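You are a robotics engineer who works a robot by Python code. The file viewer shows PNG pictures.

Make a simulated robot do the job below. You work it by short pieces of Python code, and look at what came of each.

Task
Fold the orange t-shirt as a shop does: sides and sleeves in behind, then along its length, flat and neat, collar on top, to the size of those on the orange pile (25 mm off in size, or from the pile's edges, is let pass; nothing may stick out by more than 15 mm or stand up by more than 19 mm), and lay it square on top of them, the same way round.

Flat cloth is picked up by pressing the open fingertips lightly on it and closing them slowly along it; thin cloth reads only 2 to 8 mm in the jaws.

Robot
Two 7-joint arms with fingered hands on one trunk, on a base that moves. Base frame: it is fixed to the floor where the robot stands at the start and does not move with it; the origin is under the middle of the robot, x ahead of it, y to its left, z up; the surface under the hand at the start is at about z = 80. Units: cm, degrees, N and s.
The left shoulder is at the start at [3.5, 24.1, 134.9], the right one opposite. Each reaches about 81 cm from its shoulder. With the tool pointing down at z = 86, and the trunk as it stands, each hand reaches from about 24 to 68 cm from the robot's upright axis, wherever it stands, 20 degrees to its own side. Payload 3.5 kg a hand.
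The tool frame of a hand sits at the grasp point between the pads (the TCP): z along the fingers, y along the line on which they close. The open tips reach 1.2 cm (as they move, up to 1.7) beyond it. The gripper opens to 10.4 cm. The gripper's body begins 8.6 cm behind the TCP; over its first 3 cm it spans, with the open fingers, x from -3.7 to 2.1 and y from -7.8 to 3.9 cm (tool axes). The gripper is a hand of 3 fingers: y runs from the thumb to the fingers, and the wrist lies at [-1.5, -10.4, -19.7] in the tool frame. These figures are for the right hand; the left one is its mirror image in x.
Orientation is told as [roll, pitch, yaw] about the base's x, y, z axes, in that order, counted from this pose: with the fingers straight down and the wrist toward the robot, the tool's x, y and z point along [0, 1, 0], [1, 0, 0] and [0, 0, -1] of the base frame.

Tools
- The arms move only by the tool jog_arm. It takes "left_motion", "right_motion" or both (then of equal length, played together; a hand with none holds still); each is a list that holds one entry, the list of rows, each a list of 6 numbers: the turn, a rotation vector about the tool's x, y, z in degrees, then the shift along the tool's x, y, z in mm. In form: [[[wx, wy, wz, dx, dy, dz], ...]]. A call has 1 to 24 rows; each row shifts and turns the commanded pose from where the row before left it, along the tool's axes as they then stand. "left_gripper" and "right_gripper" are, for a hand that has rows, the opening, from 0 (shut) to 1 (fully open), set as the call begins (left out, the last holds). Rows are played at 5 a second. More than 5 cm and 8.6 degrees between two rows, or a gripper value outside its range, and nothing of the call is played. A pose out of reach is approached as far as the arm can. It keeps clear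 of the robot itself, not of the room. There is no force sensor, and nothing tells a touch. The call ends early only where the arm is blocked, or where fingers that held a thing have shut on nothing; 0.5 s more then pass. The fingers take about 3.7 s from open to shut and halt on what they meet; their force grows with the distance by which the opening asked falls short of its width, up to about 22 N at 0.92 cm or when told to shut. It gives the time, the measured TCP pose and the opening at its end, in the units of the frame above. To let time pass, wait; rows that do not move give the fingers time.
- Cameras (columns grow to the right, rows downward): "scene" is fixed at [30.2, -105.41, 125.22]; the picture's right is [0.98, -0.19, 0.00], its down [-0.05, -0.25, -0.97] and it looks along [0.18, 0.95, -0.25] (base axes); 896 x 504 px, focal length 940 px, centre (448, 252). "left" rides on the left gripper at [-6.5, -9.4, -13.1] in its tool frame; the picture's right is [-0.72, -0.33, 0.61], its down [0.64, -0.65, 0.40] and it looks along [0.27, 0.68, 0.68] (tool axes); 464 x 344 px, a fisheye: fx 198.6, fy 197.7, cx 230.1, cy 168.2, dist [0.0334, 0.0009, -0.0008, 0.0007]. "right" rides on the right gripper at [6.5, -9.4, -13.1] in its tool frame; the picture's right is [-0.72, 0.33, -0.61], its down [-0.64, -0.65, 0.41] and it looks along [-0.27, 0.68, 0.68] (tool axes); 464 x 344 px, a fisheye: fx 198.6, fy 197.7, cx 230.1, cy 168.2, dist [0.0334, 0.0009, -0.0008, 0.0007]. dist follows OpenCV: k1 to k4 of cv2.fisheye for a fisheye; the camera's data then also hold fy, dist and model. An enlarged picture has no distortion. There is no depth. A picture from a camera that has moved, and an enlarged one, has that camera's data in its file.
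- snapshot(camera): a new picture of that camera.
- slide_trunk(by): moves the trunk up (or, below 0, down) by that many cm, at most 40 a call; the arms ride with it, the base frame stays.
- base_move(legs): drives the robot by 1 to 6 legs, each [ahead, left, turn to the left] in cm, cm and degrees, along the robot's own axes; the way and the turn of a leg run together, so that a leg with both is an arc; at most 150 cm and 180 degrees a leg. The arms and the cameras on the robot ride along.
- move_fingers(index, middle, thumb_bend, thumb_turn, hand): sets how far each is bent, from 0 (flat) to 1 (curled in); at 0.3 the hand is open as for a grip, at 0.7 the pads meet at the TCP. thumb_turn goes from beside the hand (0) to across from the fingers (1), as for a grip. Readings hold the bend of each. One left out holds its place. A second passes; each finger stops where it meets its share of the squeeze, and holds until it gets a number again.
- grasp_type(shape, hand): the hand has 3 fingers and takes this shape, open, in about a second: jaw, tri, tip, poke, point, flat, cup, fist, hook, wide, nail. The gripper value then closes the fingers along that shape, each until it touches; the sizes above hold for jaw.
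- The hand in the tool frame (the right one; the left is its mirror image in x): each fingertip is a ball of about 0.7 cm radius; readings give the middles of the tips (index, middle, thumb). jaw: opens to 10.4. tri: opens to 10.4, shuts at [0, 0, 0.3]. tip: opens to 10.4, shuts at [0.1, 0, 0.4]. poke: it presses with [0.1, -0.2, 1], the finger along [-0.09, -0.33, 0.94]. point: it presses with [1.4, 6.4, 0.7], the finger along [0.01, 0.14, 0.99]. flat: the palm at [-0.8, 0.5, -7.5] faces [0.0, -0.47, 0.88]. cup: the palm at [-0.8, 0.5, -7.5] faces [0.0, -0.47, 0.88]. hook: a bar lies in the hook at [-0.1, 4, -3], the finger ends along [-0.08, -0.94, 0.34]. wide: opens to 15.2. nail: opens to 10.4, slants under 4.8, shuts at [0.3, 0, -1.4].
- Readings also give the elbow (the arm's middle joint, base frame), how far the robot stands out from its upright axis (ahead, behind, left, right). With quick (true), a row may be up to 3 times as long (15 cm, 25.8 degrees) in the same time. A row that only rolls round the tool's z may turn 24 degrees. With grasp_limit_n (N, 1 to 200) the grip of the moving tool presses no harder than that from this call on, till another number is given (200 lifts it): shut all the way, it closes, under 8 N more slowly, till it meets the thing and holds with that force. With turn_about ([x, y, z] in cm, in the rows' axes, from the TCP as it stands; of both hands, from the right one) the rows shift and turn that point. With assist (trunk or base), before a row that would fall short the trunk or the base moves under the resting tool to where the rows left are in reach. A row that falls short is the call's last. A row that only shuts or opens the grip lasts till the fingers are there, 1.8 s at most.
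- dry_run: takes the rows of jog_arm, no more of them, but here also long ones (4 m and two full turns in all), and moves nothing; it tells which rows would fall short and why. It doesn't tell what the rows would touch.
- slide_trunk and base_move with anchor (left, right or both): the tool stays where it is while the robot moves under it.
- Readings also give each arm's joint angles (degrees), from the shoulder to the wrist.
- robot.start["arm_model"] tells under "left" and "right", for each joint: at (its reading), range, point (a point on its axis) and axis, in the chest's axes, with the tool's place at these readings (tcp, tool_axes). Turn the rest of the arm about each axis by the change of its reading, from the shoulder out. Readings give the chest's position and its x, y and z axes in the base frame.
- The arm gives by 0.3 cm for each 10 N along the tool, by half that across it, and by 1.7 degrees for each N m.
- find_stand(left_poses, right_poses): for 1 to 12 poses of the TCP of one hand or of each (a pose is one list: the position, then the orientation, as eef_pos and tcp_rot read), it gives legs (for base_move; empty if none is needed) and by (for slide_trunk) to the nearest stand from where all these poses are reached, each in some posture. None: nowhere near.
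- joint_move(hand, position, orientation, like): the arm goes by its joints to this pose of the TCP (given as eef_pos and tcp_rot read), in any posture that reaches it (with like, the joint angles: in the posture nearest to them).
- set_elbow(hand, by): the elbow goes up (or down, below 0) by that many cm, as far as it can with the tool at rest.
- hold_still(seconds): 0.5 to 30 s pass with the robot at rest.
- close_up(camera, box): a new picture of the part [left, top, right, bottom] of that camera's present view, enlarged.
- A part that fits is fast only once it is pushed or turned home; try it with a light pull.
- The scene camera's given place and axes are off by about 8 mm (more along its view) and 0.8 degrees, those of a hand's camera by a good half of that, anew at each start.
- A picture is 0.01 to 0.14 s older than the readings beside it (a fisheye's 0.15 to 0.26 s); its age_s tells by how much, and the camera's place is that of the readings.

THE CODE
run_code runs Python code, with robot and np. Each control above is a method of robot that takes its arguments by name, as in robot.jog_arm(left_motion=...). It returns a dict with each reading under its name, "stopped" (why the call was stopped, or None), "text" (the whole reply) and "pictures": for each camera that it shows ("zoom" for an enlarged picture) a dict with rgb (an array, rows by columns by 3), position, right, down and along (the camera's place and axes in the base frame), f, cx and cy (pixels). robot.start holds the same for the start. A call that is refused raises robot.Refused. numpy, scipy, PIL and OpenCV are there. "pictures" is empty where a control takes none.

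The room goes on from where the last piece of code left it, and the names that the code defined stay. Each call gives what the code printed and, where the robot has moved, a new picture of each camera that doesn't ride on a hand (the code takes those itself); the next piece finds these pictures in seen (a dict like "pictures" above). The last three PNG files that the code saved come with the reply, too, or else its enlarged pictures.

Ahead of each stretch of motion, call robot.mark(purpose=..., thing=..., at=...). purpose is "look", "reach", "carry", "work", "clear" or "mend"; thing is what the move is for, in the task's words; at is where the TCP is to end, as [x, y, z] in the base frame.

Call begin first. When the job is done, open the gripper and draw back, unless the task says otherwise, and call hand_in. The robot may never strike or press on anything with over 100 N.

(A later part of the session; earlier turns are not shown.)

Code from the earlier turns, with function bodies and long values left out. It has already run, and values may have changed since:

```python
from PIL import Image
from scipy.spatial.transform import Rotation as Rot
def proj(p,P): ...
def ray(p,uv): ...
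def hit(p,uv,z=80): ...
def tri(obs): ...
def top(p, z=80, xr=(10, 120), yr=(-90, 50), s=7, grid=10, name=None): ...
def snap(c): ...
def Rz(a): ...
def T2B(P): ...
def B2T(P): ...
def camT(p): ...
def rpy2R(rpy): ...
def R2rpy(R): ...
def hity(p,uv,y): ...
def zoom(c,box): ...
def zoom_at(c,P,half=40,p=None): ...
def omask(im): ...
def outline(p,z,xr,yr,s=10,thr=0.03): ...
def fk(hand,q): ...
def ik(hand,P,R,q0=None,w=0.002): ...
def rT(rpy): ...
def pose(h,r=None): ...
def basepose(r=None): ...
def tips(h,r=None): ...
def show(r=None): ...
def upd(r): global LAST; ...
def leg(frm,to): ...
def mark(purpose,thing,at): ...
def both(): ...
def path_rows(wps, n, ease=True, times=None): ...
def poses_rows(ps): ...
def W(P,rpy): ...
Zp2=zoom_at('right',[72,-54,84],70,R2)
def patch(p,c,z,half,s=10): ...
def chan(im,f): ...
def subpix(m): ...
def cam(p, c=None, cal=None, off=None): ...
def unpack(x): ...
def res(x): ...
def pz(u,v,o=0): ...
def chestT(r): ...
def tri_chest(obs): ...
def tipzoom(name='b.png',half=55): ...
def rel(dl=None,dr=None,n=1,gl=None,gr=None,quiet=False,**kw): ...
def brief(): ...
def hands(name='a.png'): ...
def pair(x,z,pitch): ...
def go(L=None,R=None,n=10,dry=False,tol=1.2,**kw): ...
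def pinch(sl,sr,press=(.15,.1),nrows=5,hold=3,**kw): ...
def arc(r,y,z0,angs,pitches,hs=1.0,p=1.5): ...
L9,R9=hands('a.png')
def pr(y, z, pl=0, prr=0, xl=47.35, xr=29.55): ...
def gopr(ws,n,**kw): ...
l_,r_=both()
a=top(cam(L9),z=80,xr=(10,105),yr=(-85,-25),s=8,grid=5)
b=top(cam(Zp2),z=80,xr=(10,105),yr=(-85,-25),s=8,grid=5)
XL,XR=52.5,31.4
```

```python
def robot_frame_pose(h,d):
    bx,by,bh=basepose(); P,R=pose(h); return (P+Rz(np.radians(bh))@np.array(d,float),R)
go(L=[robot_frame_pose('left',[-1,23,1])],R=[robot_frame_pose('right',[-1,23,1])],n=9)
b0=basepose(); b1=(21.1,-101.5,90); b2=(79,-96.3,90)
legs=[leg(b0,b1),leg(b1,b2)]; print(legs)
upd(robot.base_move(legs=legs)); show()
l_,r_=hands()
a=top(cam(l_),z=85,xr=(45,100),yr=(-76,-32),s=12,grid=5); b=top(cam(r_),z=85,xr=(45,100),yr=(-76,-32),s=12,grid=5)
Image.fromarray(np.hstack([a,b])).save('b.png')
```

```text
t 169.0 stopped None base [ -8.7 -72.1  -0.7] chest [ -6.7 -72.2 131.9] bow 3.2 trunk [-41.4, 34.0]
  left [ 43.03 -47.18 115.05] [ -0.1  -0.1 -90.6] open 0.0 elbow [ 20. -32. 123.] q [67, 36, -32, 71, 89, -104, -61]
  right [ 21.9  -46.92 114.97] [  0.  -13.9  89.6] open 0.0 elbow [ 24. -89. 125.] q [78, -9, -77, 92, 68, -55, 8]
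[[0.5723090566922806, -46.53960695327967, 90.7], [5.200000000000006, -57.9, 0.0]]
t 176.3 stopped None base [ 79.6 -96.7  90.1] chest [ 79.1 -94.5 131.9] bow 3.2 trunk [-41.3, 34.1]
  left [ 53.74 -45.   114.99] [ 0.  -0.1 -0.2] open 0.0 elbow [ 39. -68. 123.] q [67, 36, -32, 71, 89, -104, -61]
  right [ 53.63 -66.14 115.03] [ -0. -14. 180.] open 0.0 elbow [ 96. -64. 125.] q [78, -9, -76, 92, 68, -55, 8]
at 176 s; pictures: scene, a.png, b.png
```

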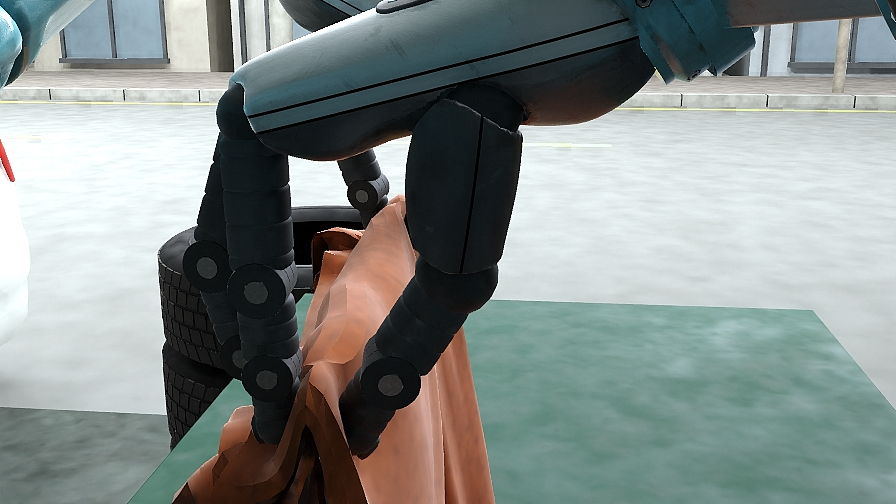

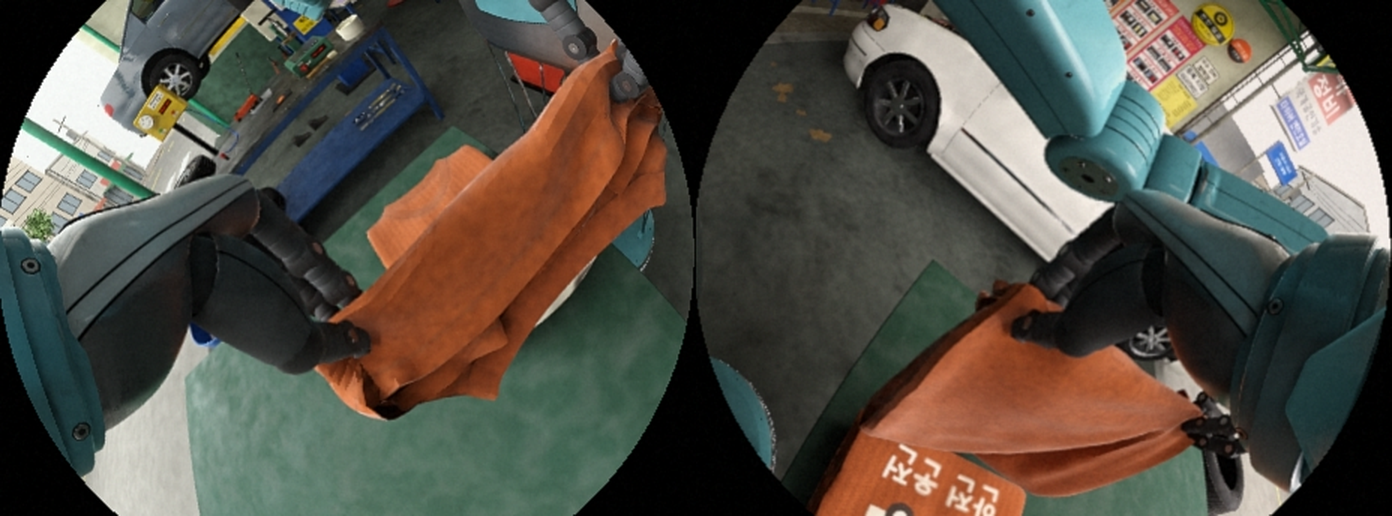

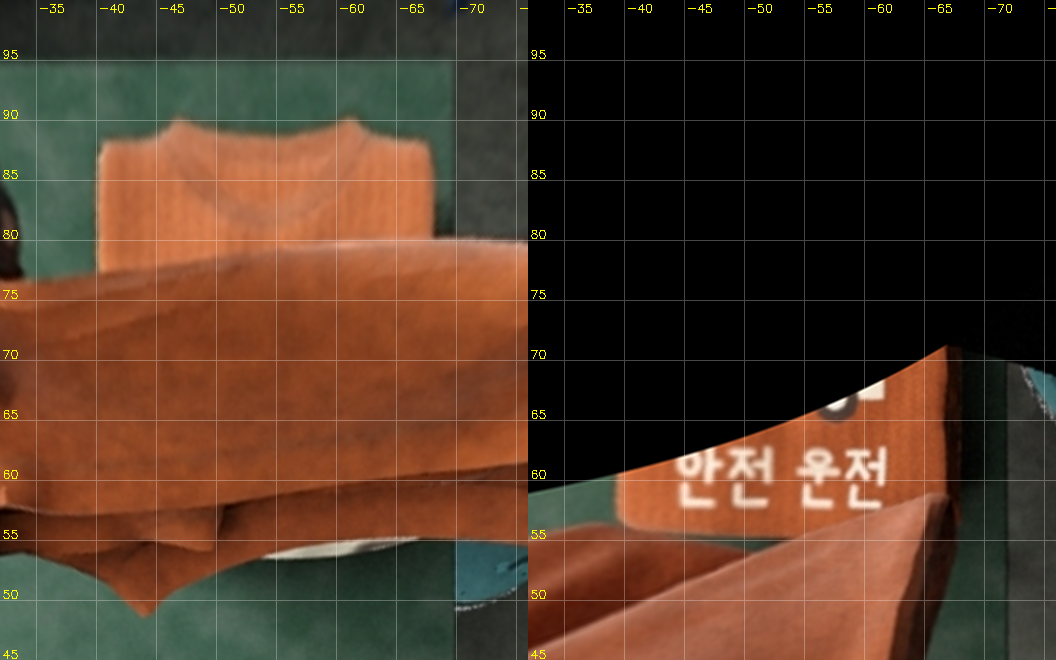

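```python
YL,YR=-43.5,-64.65
def pp(x,z,tl=0,tr=0,yl=None,yr=None):
    yl=YL if yl is None else yl; yr=YR if yr is None else yr
    return (np.array([x,yl,z]),Rot.from_euler('y',-tl,degrees=True).as_matrix()@rT([0,0,0])),(np.array([x,yr,z]),Rot.from_euler('y',-tr,degrees=True).as_matrix()@rT([0,0,180]))
def gopp(ws,n,**kw):
    ps=[pp(*w) for w in ws]; return go(L=[p[0] for p in ps],R=[p[1] for p in ps],n=n,**kw)
def bright(im,g=.65): return (255*(im/255.)**g).astype(np.uint8)
z=zoom('right',[90,180,370,344]); Image.fromarray(bright(z['rgb'])).resize((928,928),Image.LANCZOS).save('c.png')
gopp([(53.9,112.8,0,-13),(58,108.3,0,-11),(65,101.5,0,-8)],n=15,times=[0,4,10,19])
l_,r_=hands()
a=top(cam(l_),z=86,xr=(45,100),yr=(-76,-32),s=12,grid=5); b=top(cam(r_),z=86,xr=(45,100),yr=(-76,-32),s=12,grid=5)
Image.fromarray(np.hstack([a,b])).save('b.png')
```

```text
t 181.4 stopped None base [ 79.6 -96.7  90.1] chest [ 79.3 -94.5 131.8] bow 3.2 trunk [-41.3, 34.1]
  left [ 65.14 -43.57 101.52] [ 0.  -0.1 -0.2] open 0.0 elbow [ 45. -68. 117.] q [57, 23, -40, 67, 79, -87, -63]
  right [ 65.11 -64.59 101.47] [ 1.000e-01 -8.000e+00  1.798e+02] open 0.0 elbow [106. -64. 122.] q [74, 10, -94, 103, 66, -42, 6]
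at 182 s; pictures: scene, c.png, a.png, b.png
```

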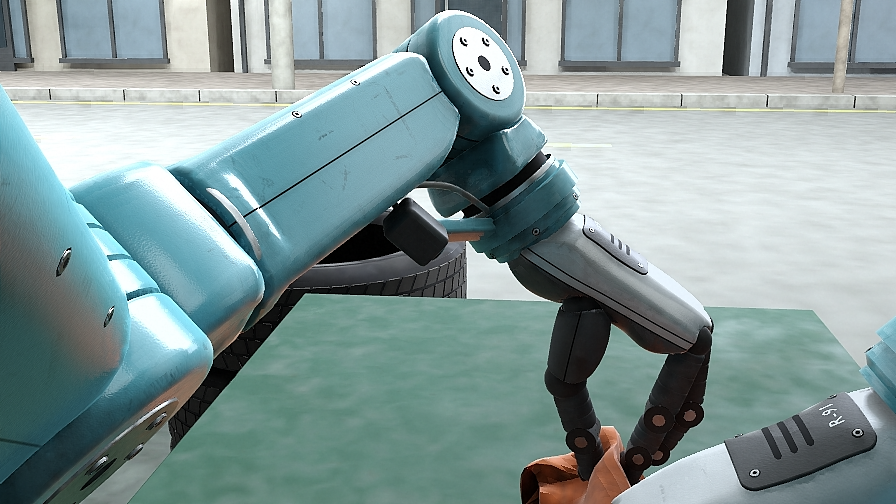

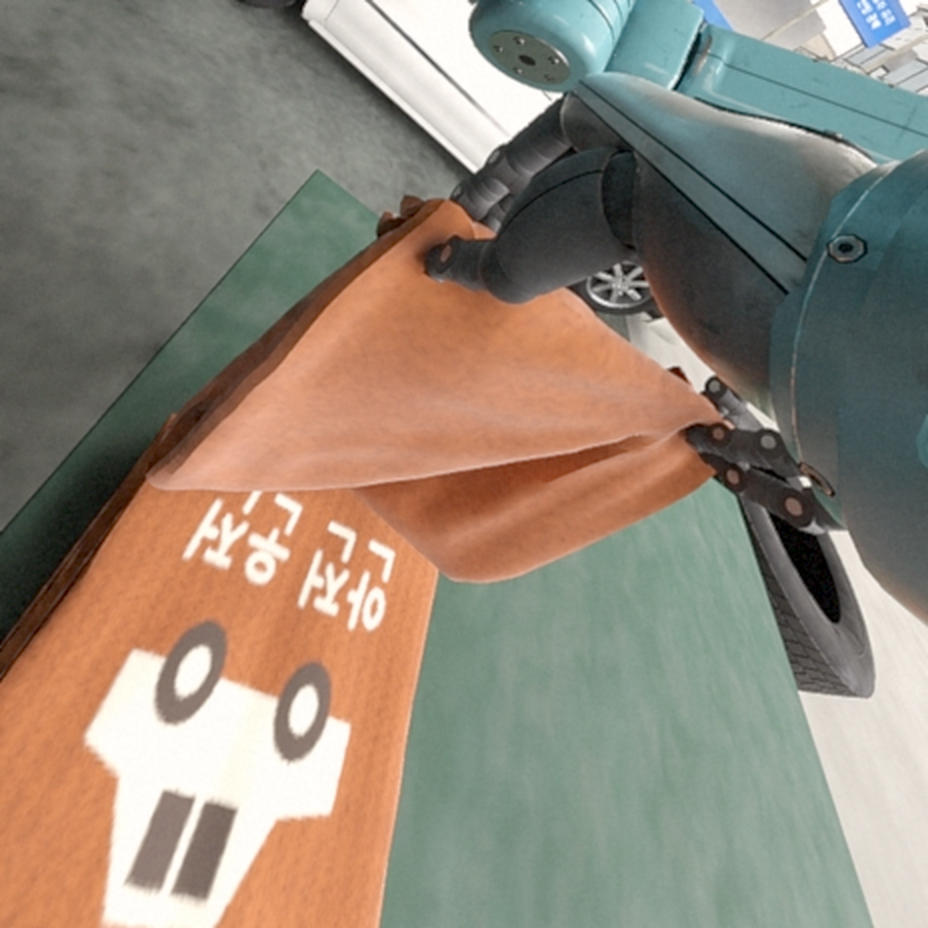

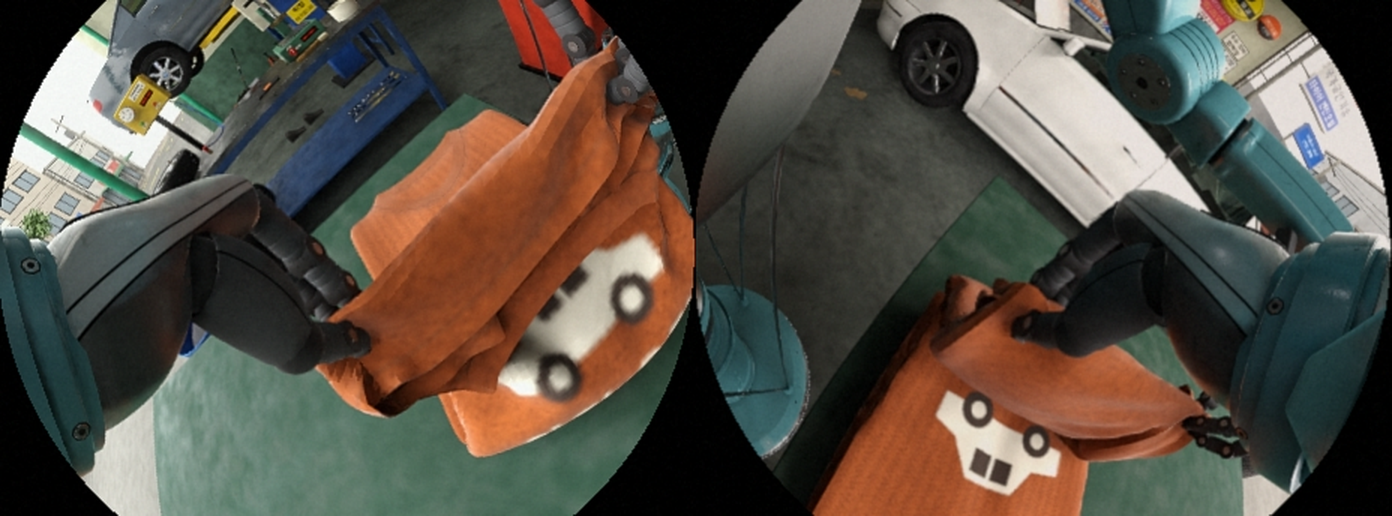

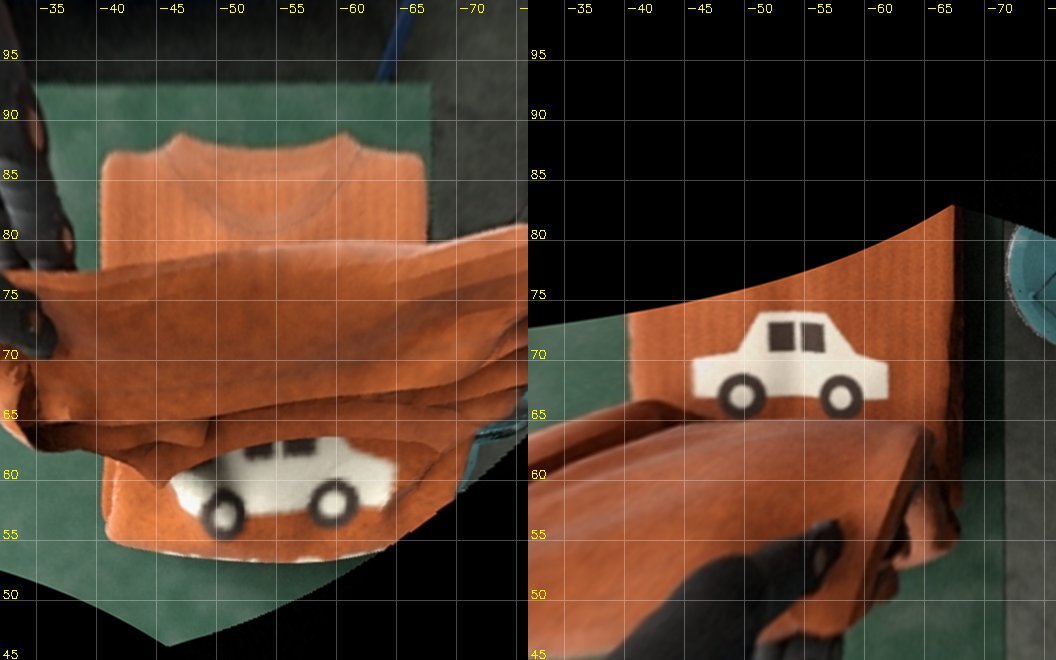

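```python
upd(robot.slide_trunk(by=-11,anchor='both')); show()
gopp([(71,96.5,0,-4),(76.5,91.3,0,0)],n=11)
l_,r_=hands()
a=top(cam(l_),z=87,xr=(45,100),yr=(-76,-32),s=12,grid=5); b=top(cam(r_),z=87,xr=(45,100),yr=(-76,-32),s=12,grid=5)
Image.fromarray(np.hstack([a,b])).save('b.png')
z=zoom('right',[130,130,270,290]); Image.fromarray(bright(z['rgb'])).resize((928,928),Image.LANCZOS).save('c.png')
```

```text
t 186.2 stopped None base [ 79.6 -96.7  90.1] chest [ 79.3 -92.  120.9] bow 7.2 trunk [-30.3, 45.1]
  left [ 65.06 -43.47 101.63] [ 0.  -0.1 -0.2] open 0.0 elbow [ 44. -65. 109.] q [68, 26, -36, 80, 84, -97, -48]
  right [ 65.13 -64.6  101.62] [ 1.000e-01 -8.000e+00  1.798e+02] open 0.0 elbow [106. -60. 117.] q [89, 10, -84, 113, 73, -53, 15]
t 189.0 stopped None base [ 79.6 -96.7  90.1] chest [ 79.3 -92.  120.9] bow 7.2 trunk [-30.3, 45.1]
  left [ 76.49 -43.51  91.16] [-0.1  0.   0.2] open 0.0 elbow [ 51. -65. 105.] q [61, 12, -45, 73, 72, -83, -49]
  right [ 76.43 -64.64  91.17] [  -0.2    0.  -179.9] open 0.0 elbow [115. -63. 112.] q [81, 28, -94, 122, 67, -52, 7]
at 190 s; pictures: scene, a.png, b.png, c.png
```

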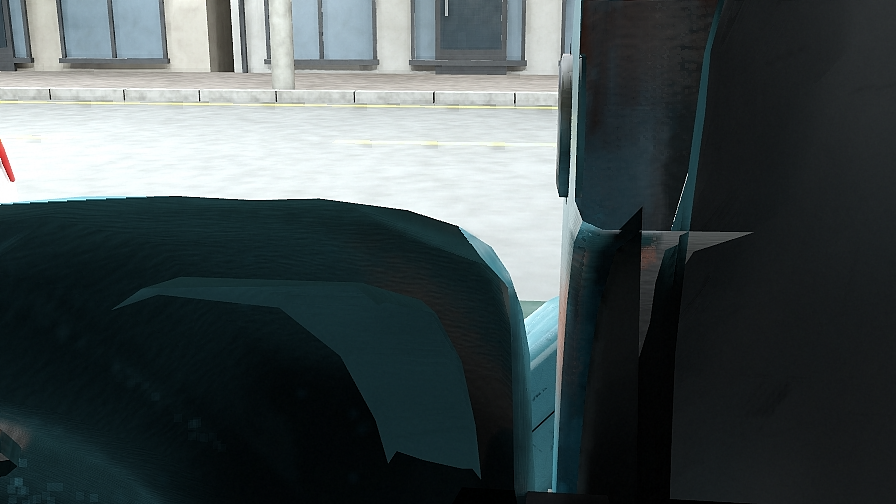

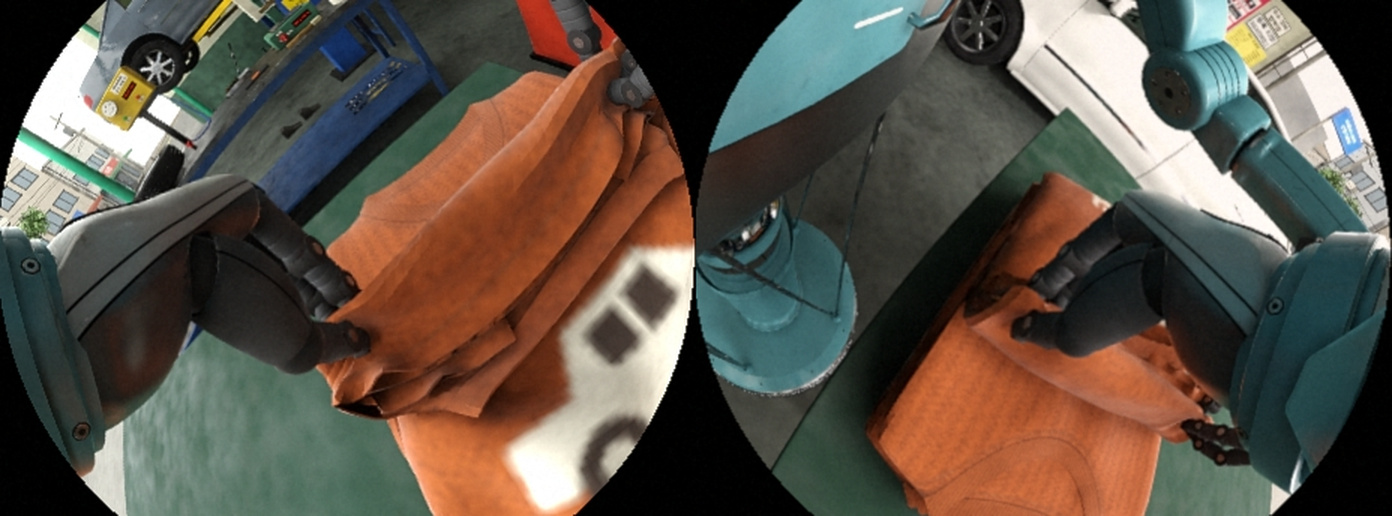

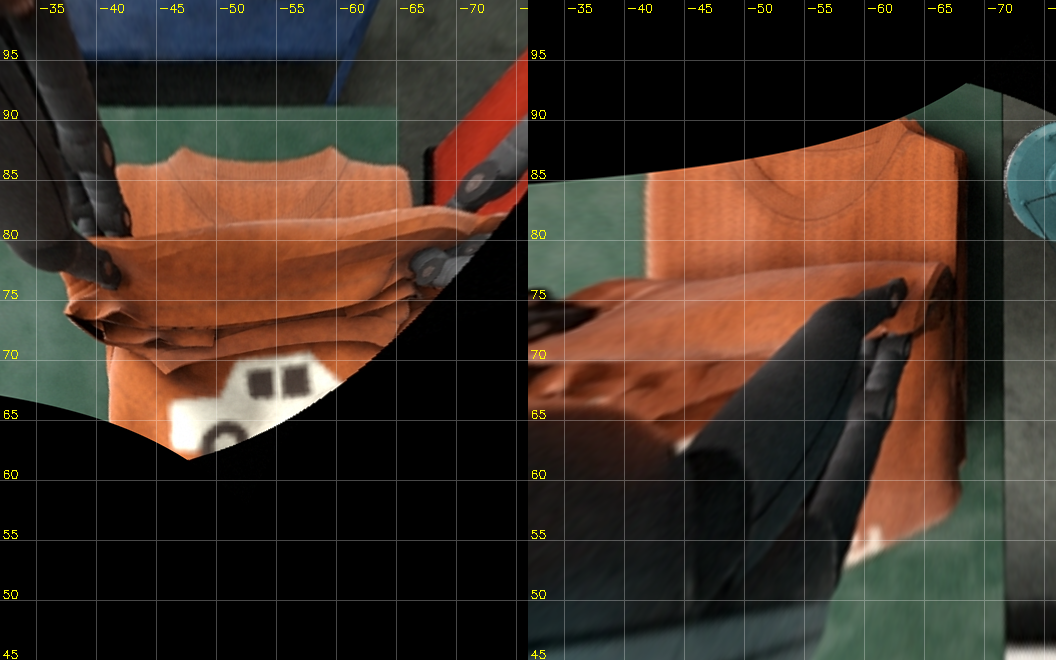

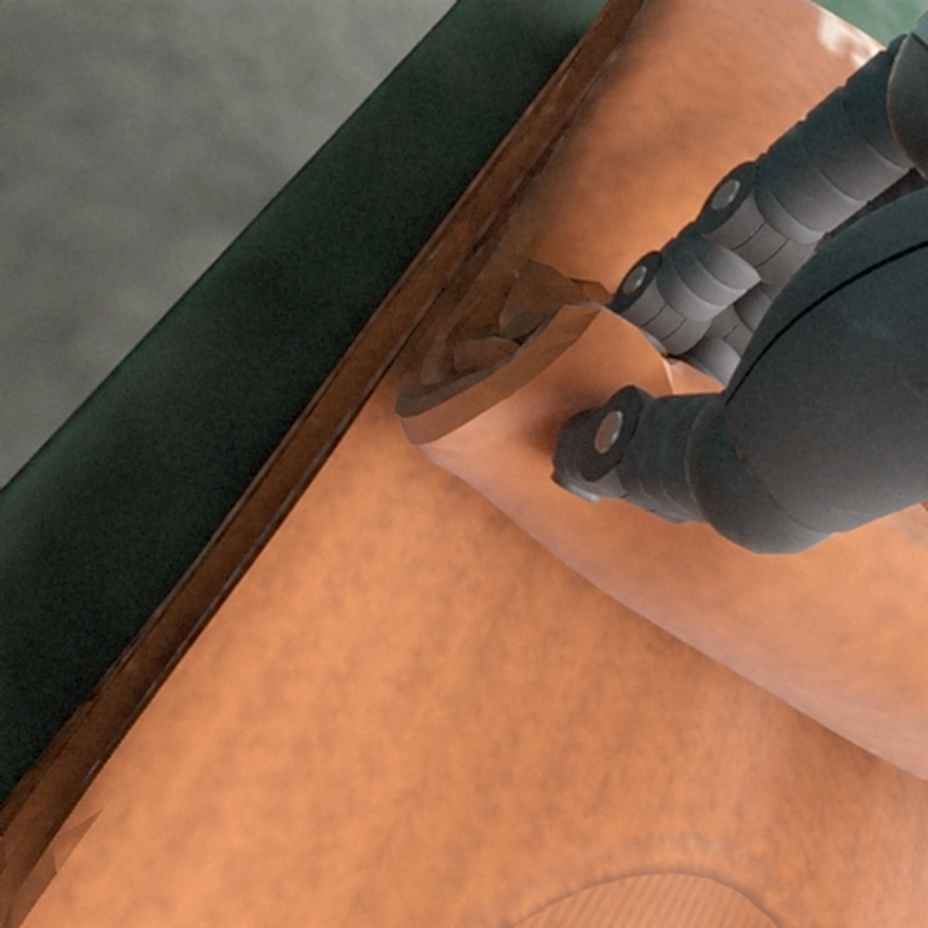

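```python
show()
l_,r_=both()
Zr=zoom('right',[180,95,300,215]); Zr['hand']='right'
Image.fromarray(bright(Zr['rgb'])).resize((928,928),Image.LANCZOS).save('a.png')
ims=[bright(top(cam(Zr),z=z,xr=(48,80),yr=(-74,-52),s=20,grid=2)) for z in (85.5,87,88.5)]
Image.fromarray(np.hstack(ims)).save('b.png')
ims=[top(cam(l_),z=z,xr=(58,92),yr=(-66,-36),s=15,grid=2) for z in (85,86.5,88)]
Image.fromarray(np.hstack(ims)).save('c.png')
```

```text
t 189.0 stopped None base [ 79.6 -96.7  90.1] chest [ 79.3 -92.  120.9] bow 7.2 trunk [-30.3, 45.1]
  left [ 76.49 -43.51  91.16] [-0.1  0.   0.2] open 0.0 elbow [ 51. -65. 105.] q [61, 12, -45, 73, 72, -83, -49]
  right [ 76.43 -64.64  91.17] [  -0.2    0.  -179.9] open 0.0 elbow [115. -63. 112.] q [81, 28, -94, 122, 67, -52, 7]
at 190 s; pictures: a.png, b.png, c.png
```

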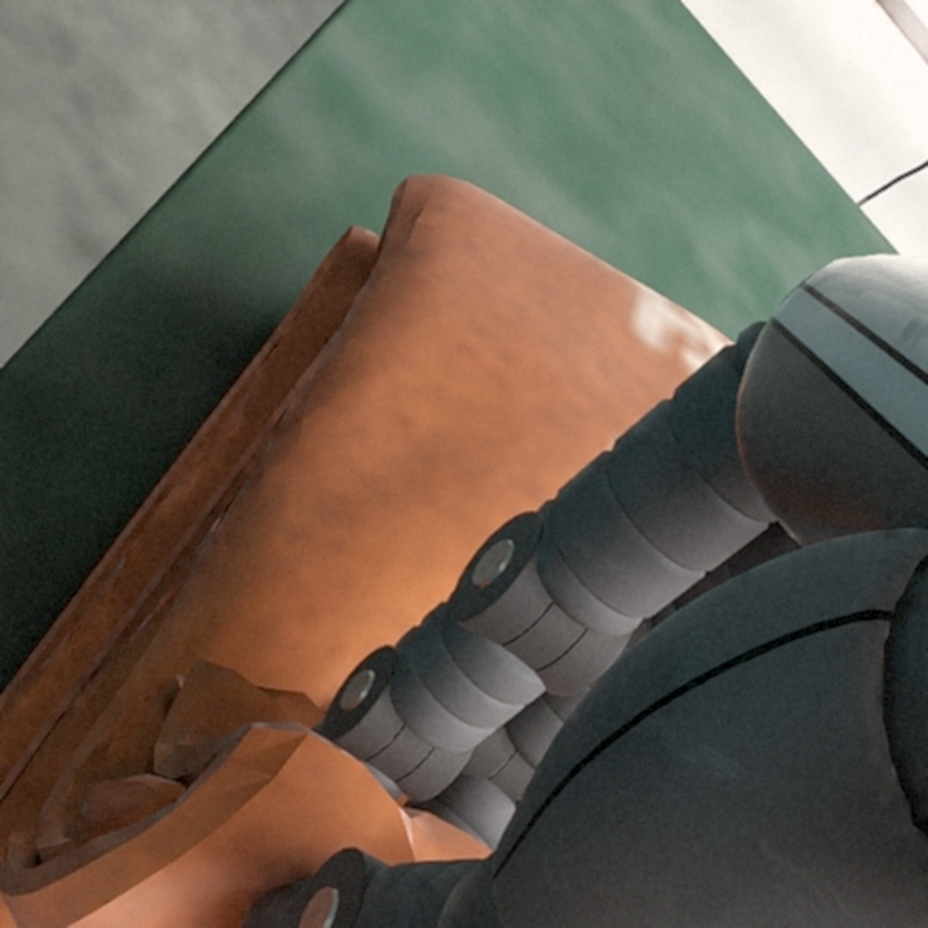

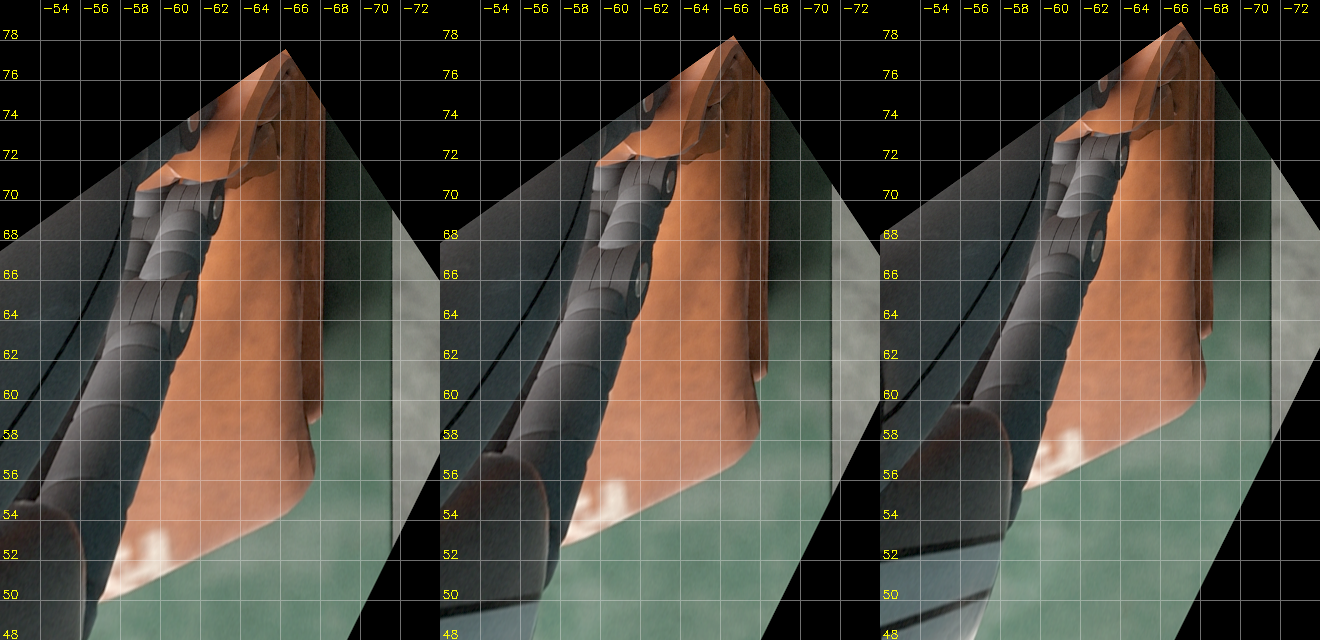

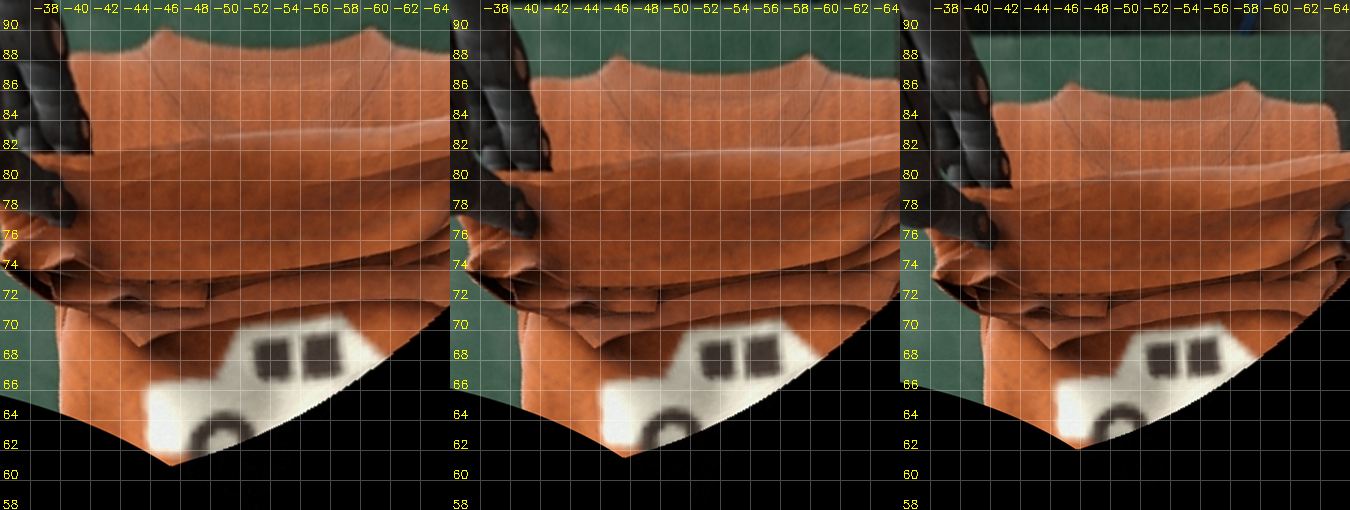

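```python
gopp([(79.2,89.6,0,0),(80.7,88.2,0,0)],n=7,fromcmd=True)
l_,r_=hands('a.png')
ims=[top(cam(l_),z=87,xr=(58,94),yr=(-70,-36),s=15,grid=2),bright(top(cam(r_),z=87,xr=(58,94),yr=(-74,-40),s=15,grid=2))]
Image.fromarray(np.hstack(ims)).save('b.png'); tipzoom('c.png',95)
```

```text
t 191.4 stopped None base [ 79.6 -96.7  90.1] chest [ 79.2 -92.1 121. ] bow 7.1 trunk [-30.3, 45.1]
  left [ 80.51 -43.45  88.4 ] [0.2 0.3 0.3] open 0.0 elbow [ 54. -65. 104.] q [61, 6, -47, 66, 68, -78, -50]
  right [ 80.23 -64.55  88.77] [  -0.5   -0.8 -179.8] open 0.0 elbow [119. -65. 112.] q [78, 36, -97, 125, 67, -47, 1]
at 192 s; pictures: scene, a.png, b.png, c.png
```

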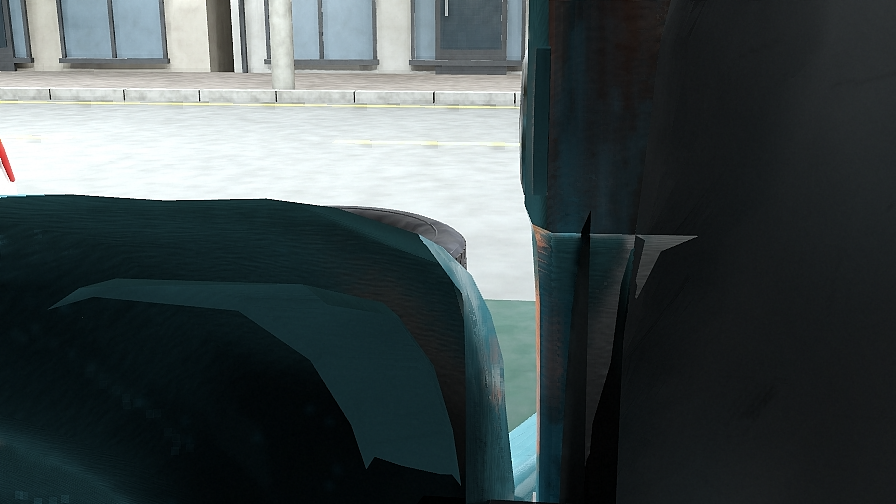

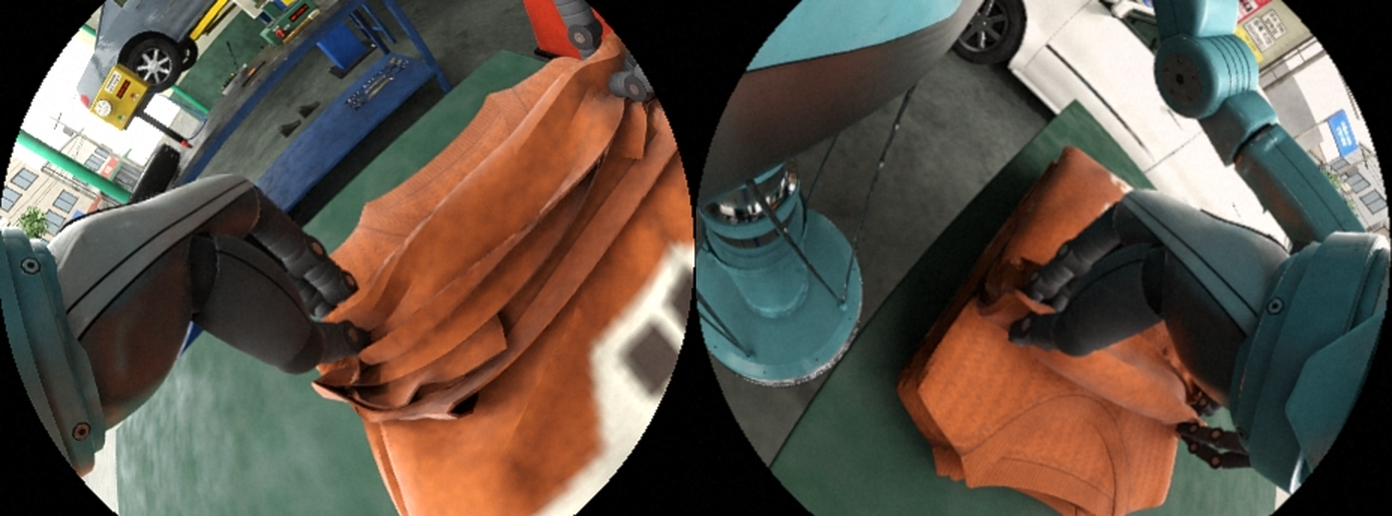

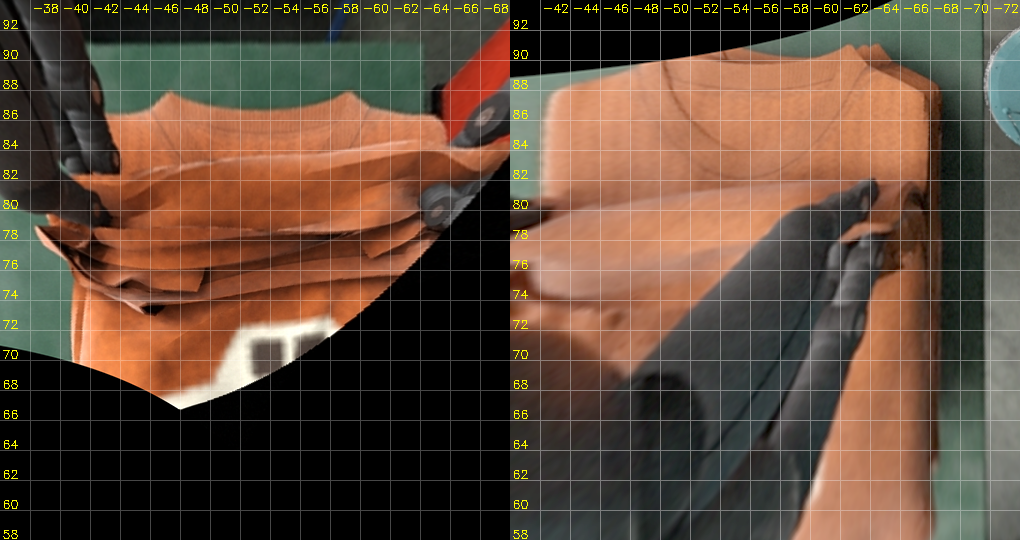

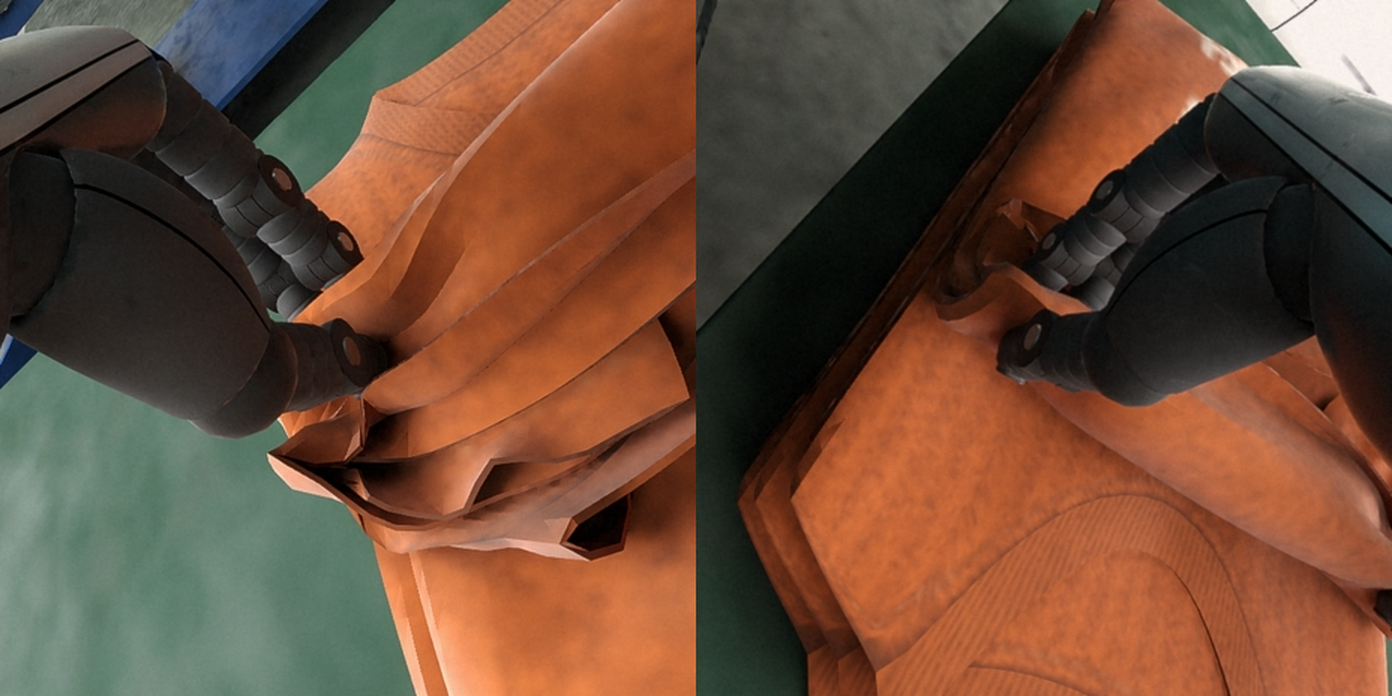

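```python
mark('clear','collar end of the folded orange t-shirt',[79,-64.6,94])
gopp([(81.0,88.9,2,2),(82.6,89.3,7,7),(82.8,91.5,11,11),(79.5,94.5,13,13)],n=14,fromcmd=True,gl=.68,gr=.68,ease=False,times=[0,2,7,10,14])
l_,r_=hands('a.png')
ims=[top(cam(l_),z=87.5,xr=(58,94),yr=(-70,-36),s=15,grid=2),bright(top(cam(r_),z=87.5,xr=(58,94),yr=(-74,-40),s=15,grid=2))]
Image.fromarray(np.hstack(ims)).save('b.png'); tipzoom('c.png',110)
print(tips('left').round(1),tips('right').round(1))
```

```text
t 196.0 stopped None base [ 79.6 -96.7  90.1] chest [ 79.3 -92.  120.8] bow 7.2 trunk [-30.3, 45.1]
  left [ 79.53 -43.48  94.41] [ -0.2 -12.8   0.3] open 7.18 elbow [ 51. -65. 104.] q [59, 11, -38, 74, 78, -80, -51]
  right [ 79.5  -64.65  94.4 ] [-1.000e-01  1.280e+01 -1.798e+02] open 6.94 elbow [113. -62. 117.] q [91, 24, -94, 123, 78, -64, 10]
[[ 83.8 -44.1  94.9]
 [ 83.8 -42.5  95. ]
 [ 75.5 -43.5  93.1]] [[ 75.5 -65.2  93.1]
 [ 75.5 -63.6  93.2]
 [ 83.9 -64.7  95.1]]
at 197 s; pictures: scene, a.png, b.png, c.png
```

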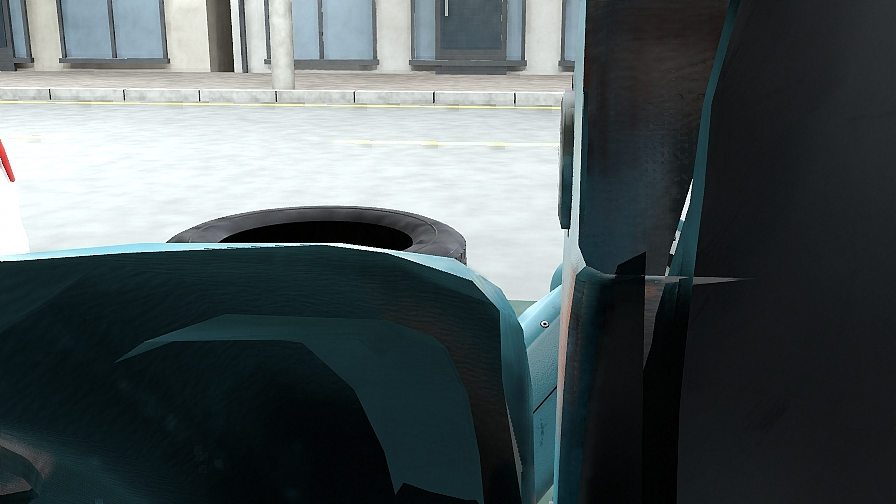

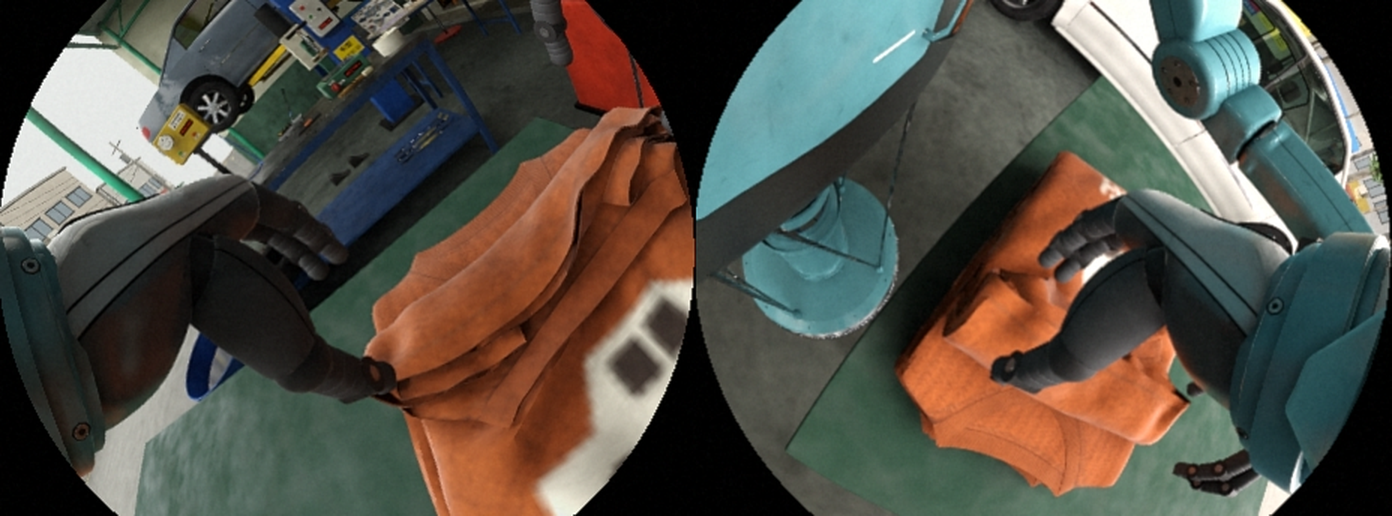

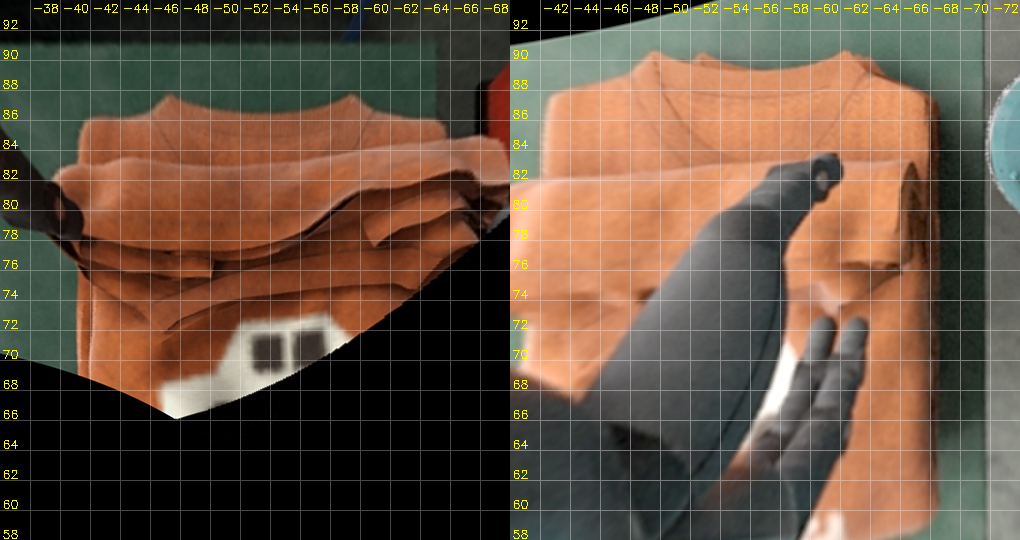

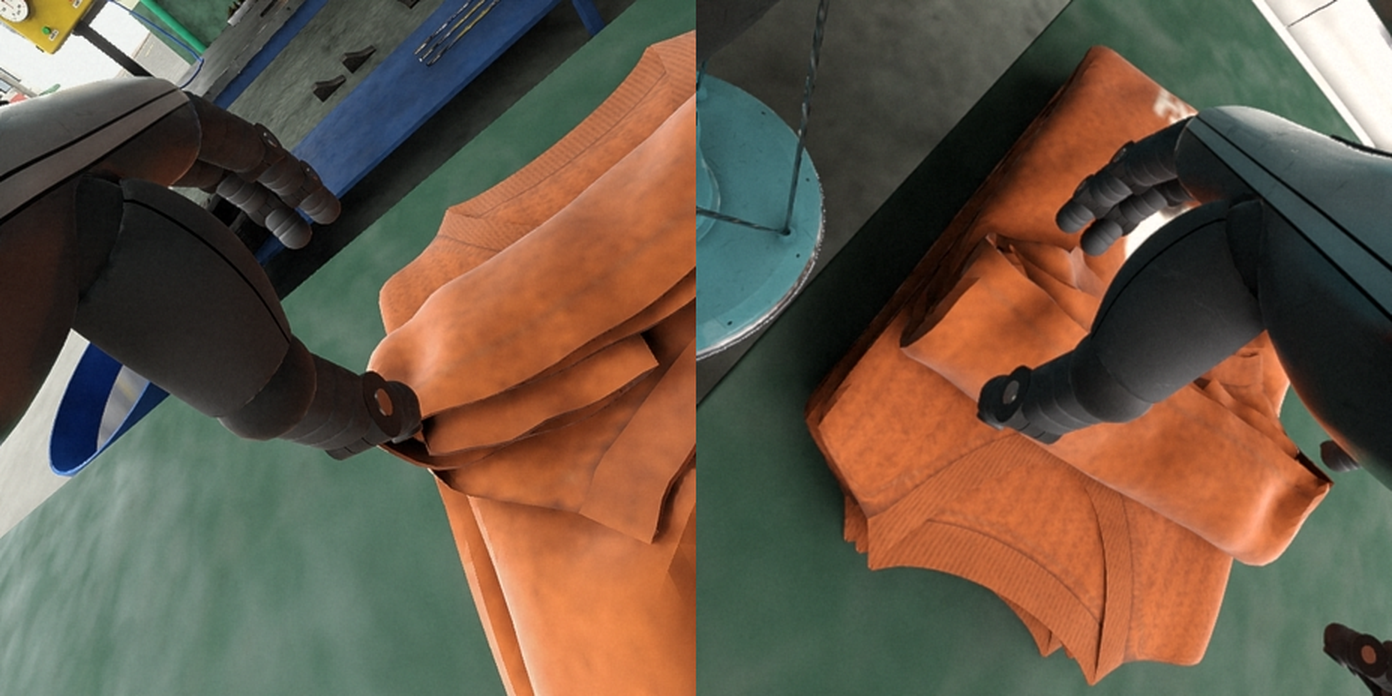

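```python
mark('work','brush the collar end of the orange t-shirt flat on the pile',[95,-64,89.6])
def pq(x,zl,zr,t,yl=-44.0,yr=-64.0):
    return pp(x,zl,t,t,yl,yr)[0],pp(x,zr,t,t,yl,yr)[1]
def gopq(ws,n,**kw):
    ps=[pq(*w) for w in ws]; return go(L=[p[0] for p in ps],R=[p[1] for p in ps],n=n,**kw)
gopq([(76.3,94,94,18),(75.6,90.0,90.2,20)],n=8,fromcmd=True,gl=1,gr=1)
print(tips('left').round(1),tips('right').round(1))
hands('a.png')
gopq([(81,89.95,90.15,20)],n=7,fromcmd=True)
hands('b.png'); tipzoom('c.png',110)
```

```text
t 198.8 stopped None base [ 79.6 -96.7  90.1] chest [ 79.3 -92.  120.8] bow 7.2 trunk [-30.3, 45.1]
  left [ 75.56 -44.01  89.94] [  0.1 -20.    0.3] open 9.8 elbow [ 49. -68. 101.] q [50, 16, -33, 73, 84, -77, -64]
  right [ 75.52 -63.98  90.12] [  -0.2   19.8 -179.9] open 10.2 elbow [106. -60. 116.] q [89, 11, -98, 110, 75, -67, 11]
[[ 81.1 -44.6  91.6]
 [ 81.2 -42.8  91.5]
 [ 70.  -44.   87.8]] [[ 70.1 -64.6  87.9]
 [ 70.1 -62.9  87.7]
 [ 81.2 -63.9  91.9]]
t 201.2 stopped None base [ 79.6 -96.7  90.1] chest [ 79.3 -92.  120.9] bow 7.2 trunk [-30.3, 45.1]
  left [ 80.98 -43.92  89.9 ] [  0.1 -19.9   0.3] open 9.28 elbow [ 52. -67. 101.] q [52, 10, -36, 70, 80, -73, -61]
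  right [ 80.9  -63.97  90.05] [  -0.2   19.7 -179.9] open 9.8 elbow [112. -61. 116.] q [90, 21, -100, 118, 75, -66, 9]
at 202 s; pictures: scene, a.png, b.png, c.png
```

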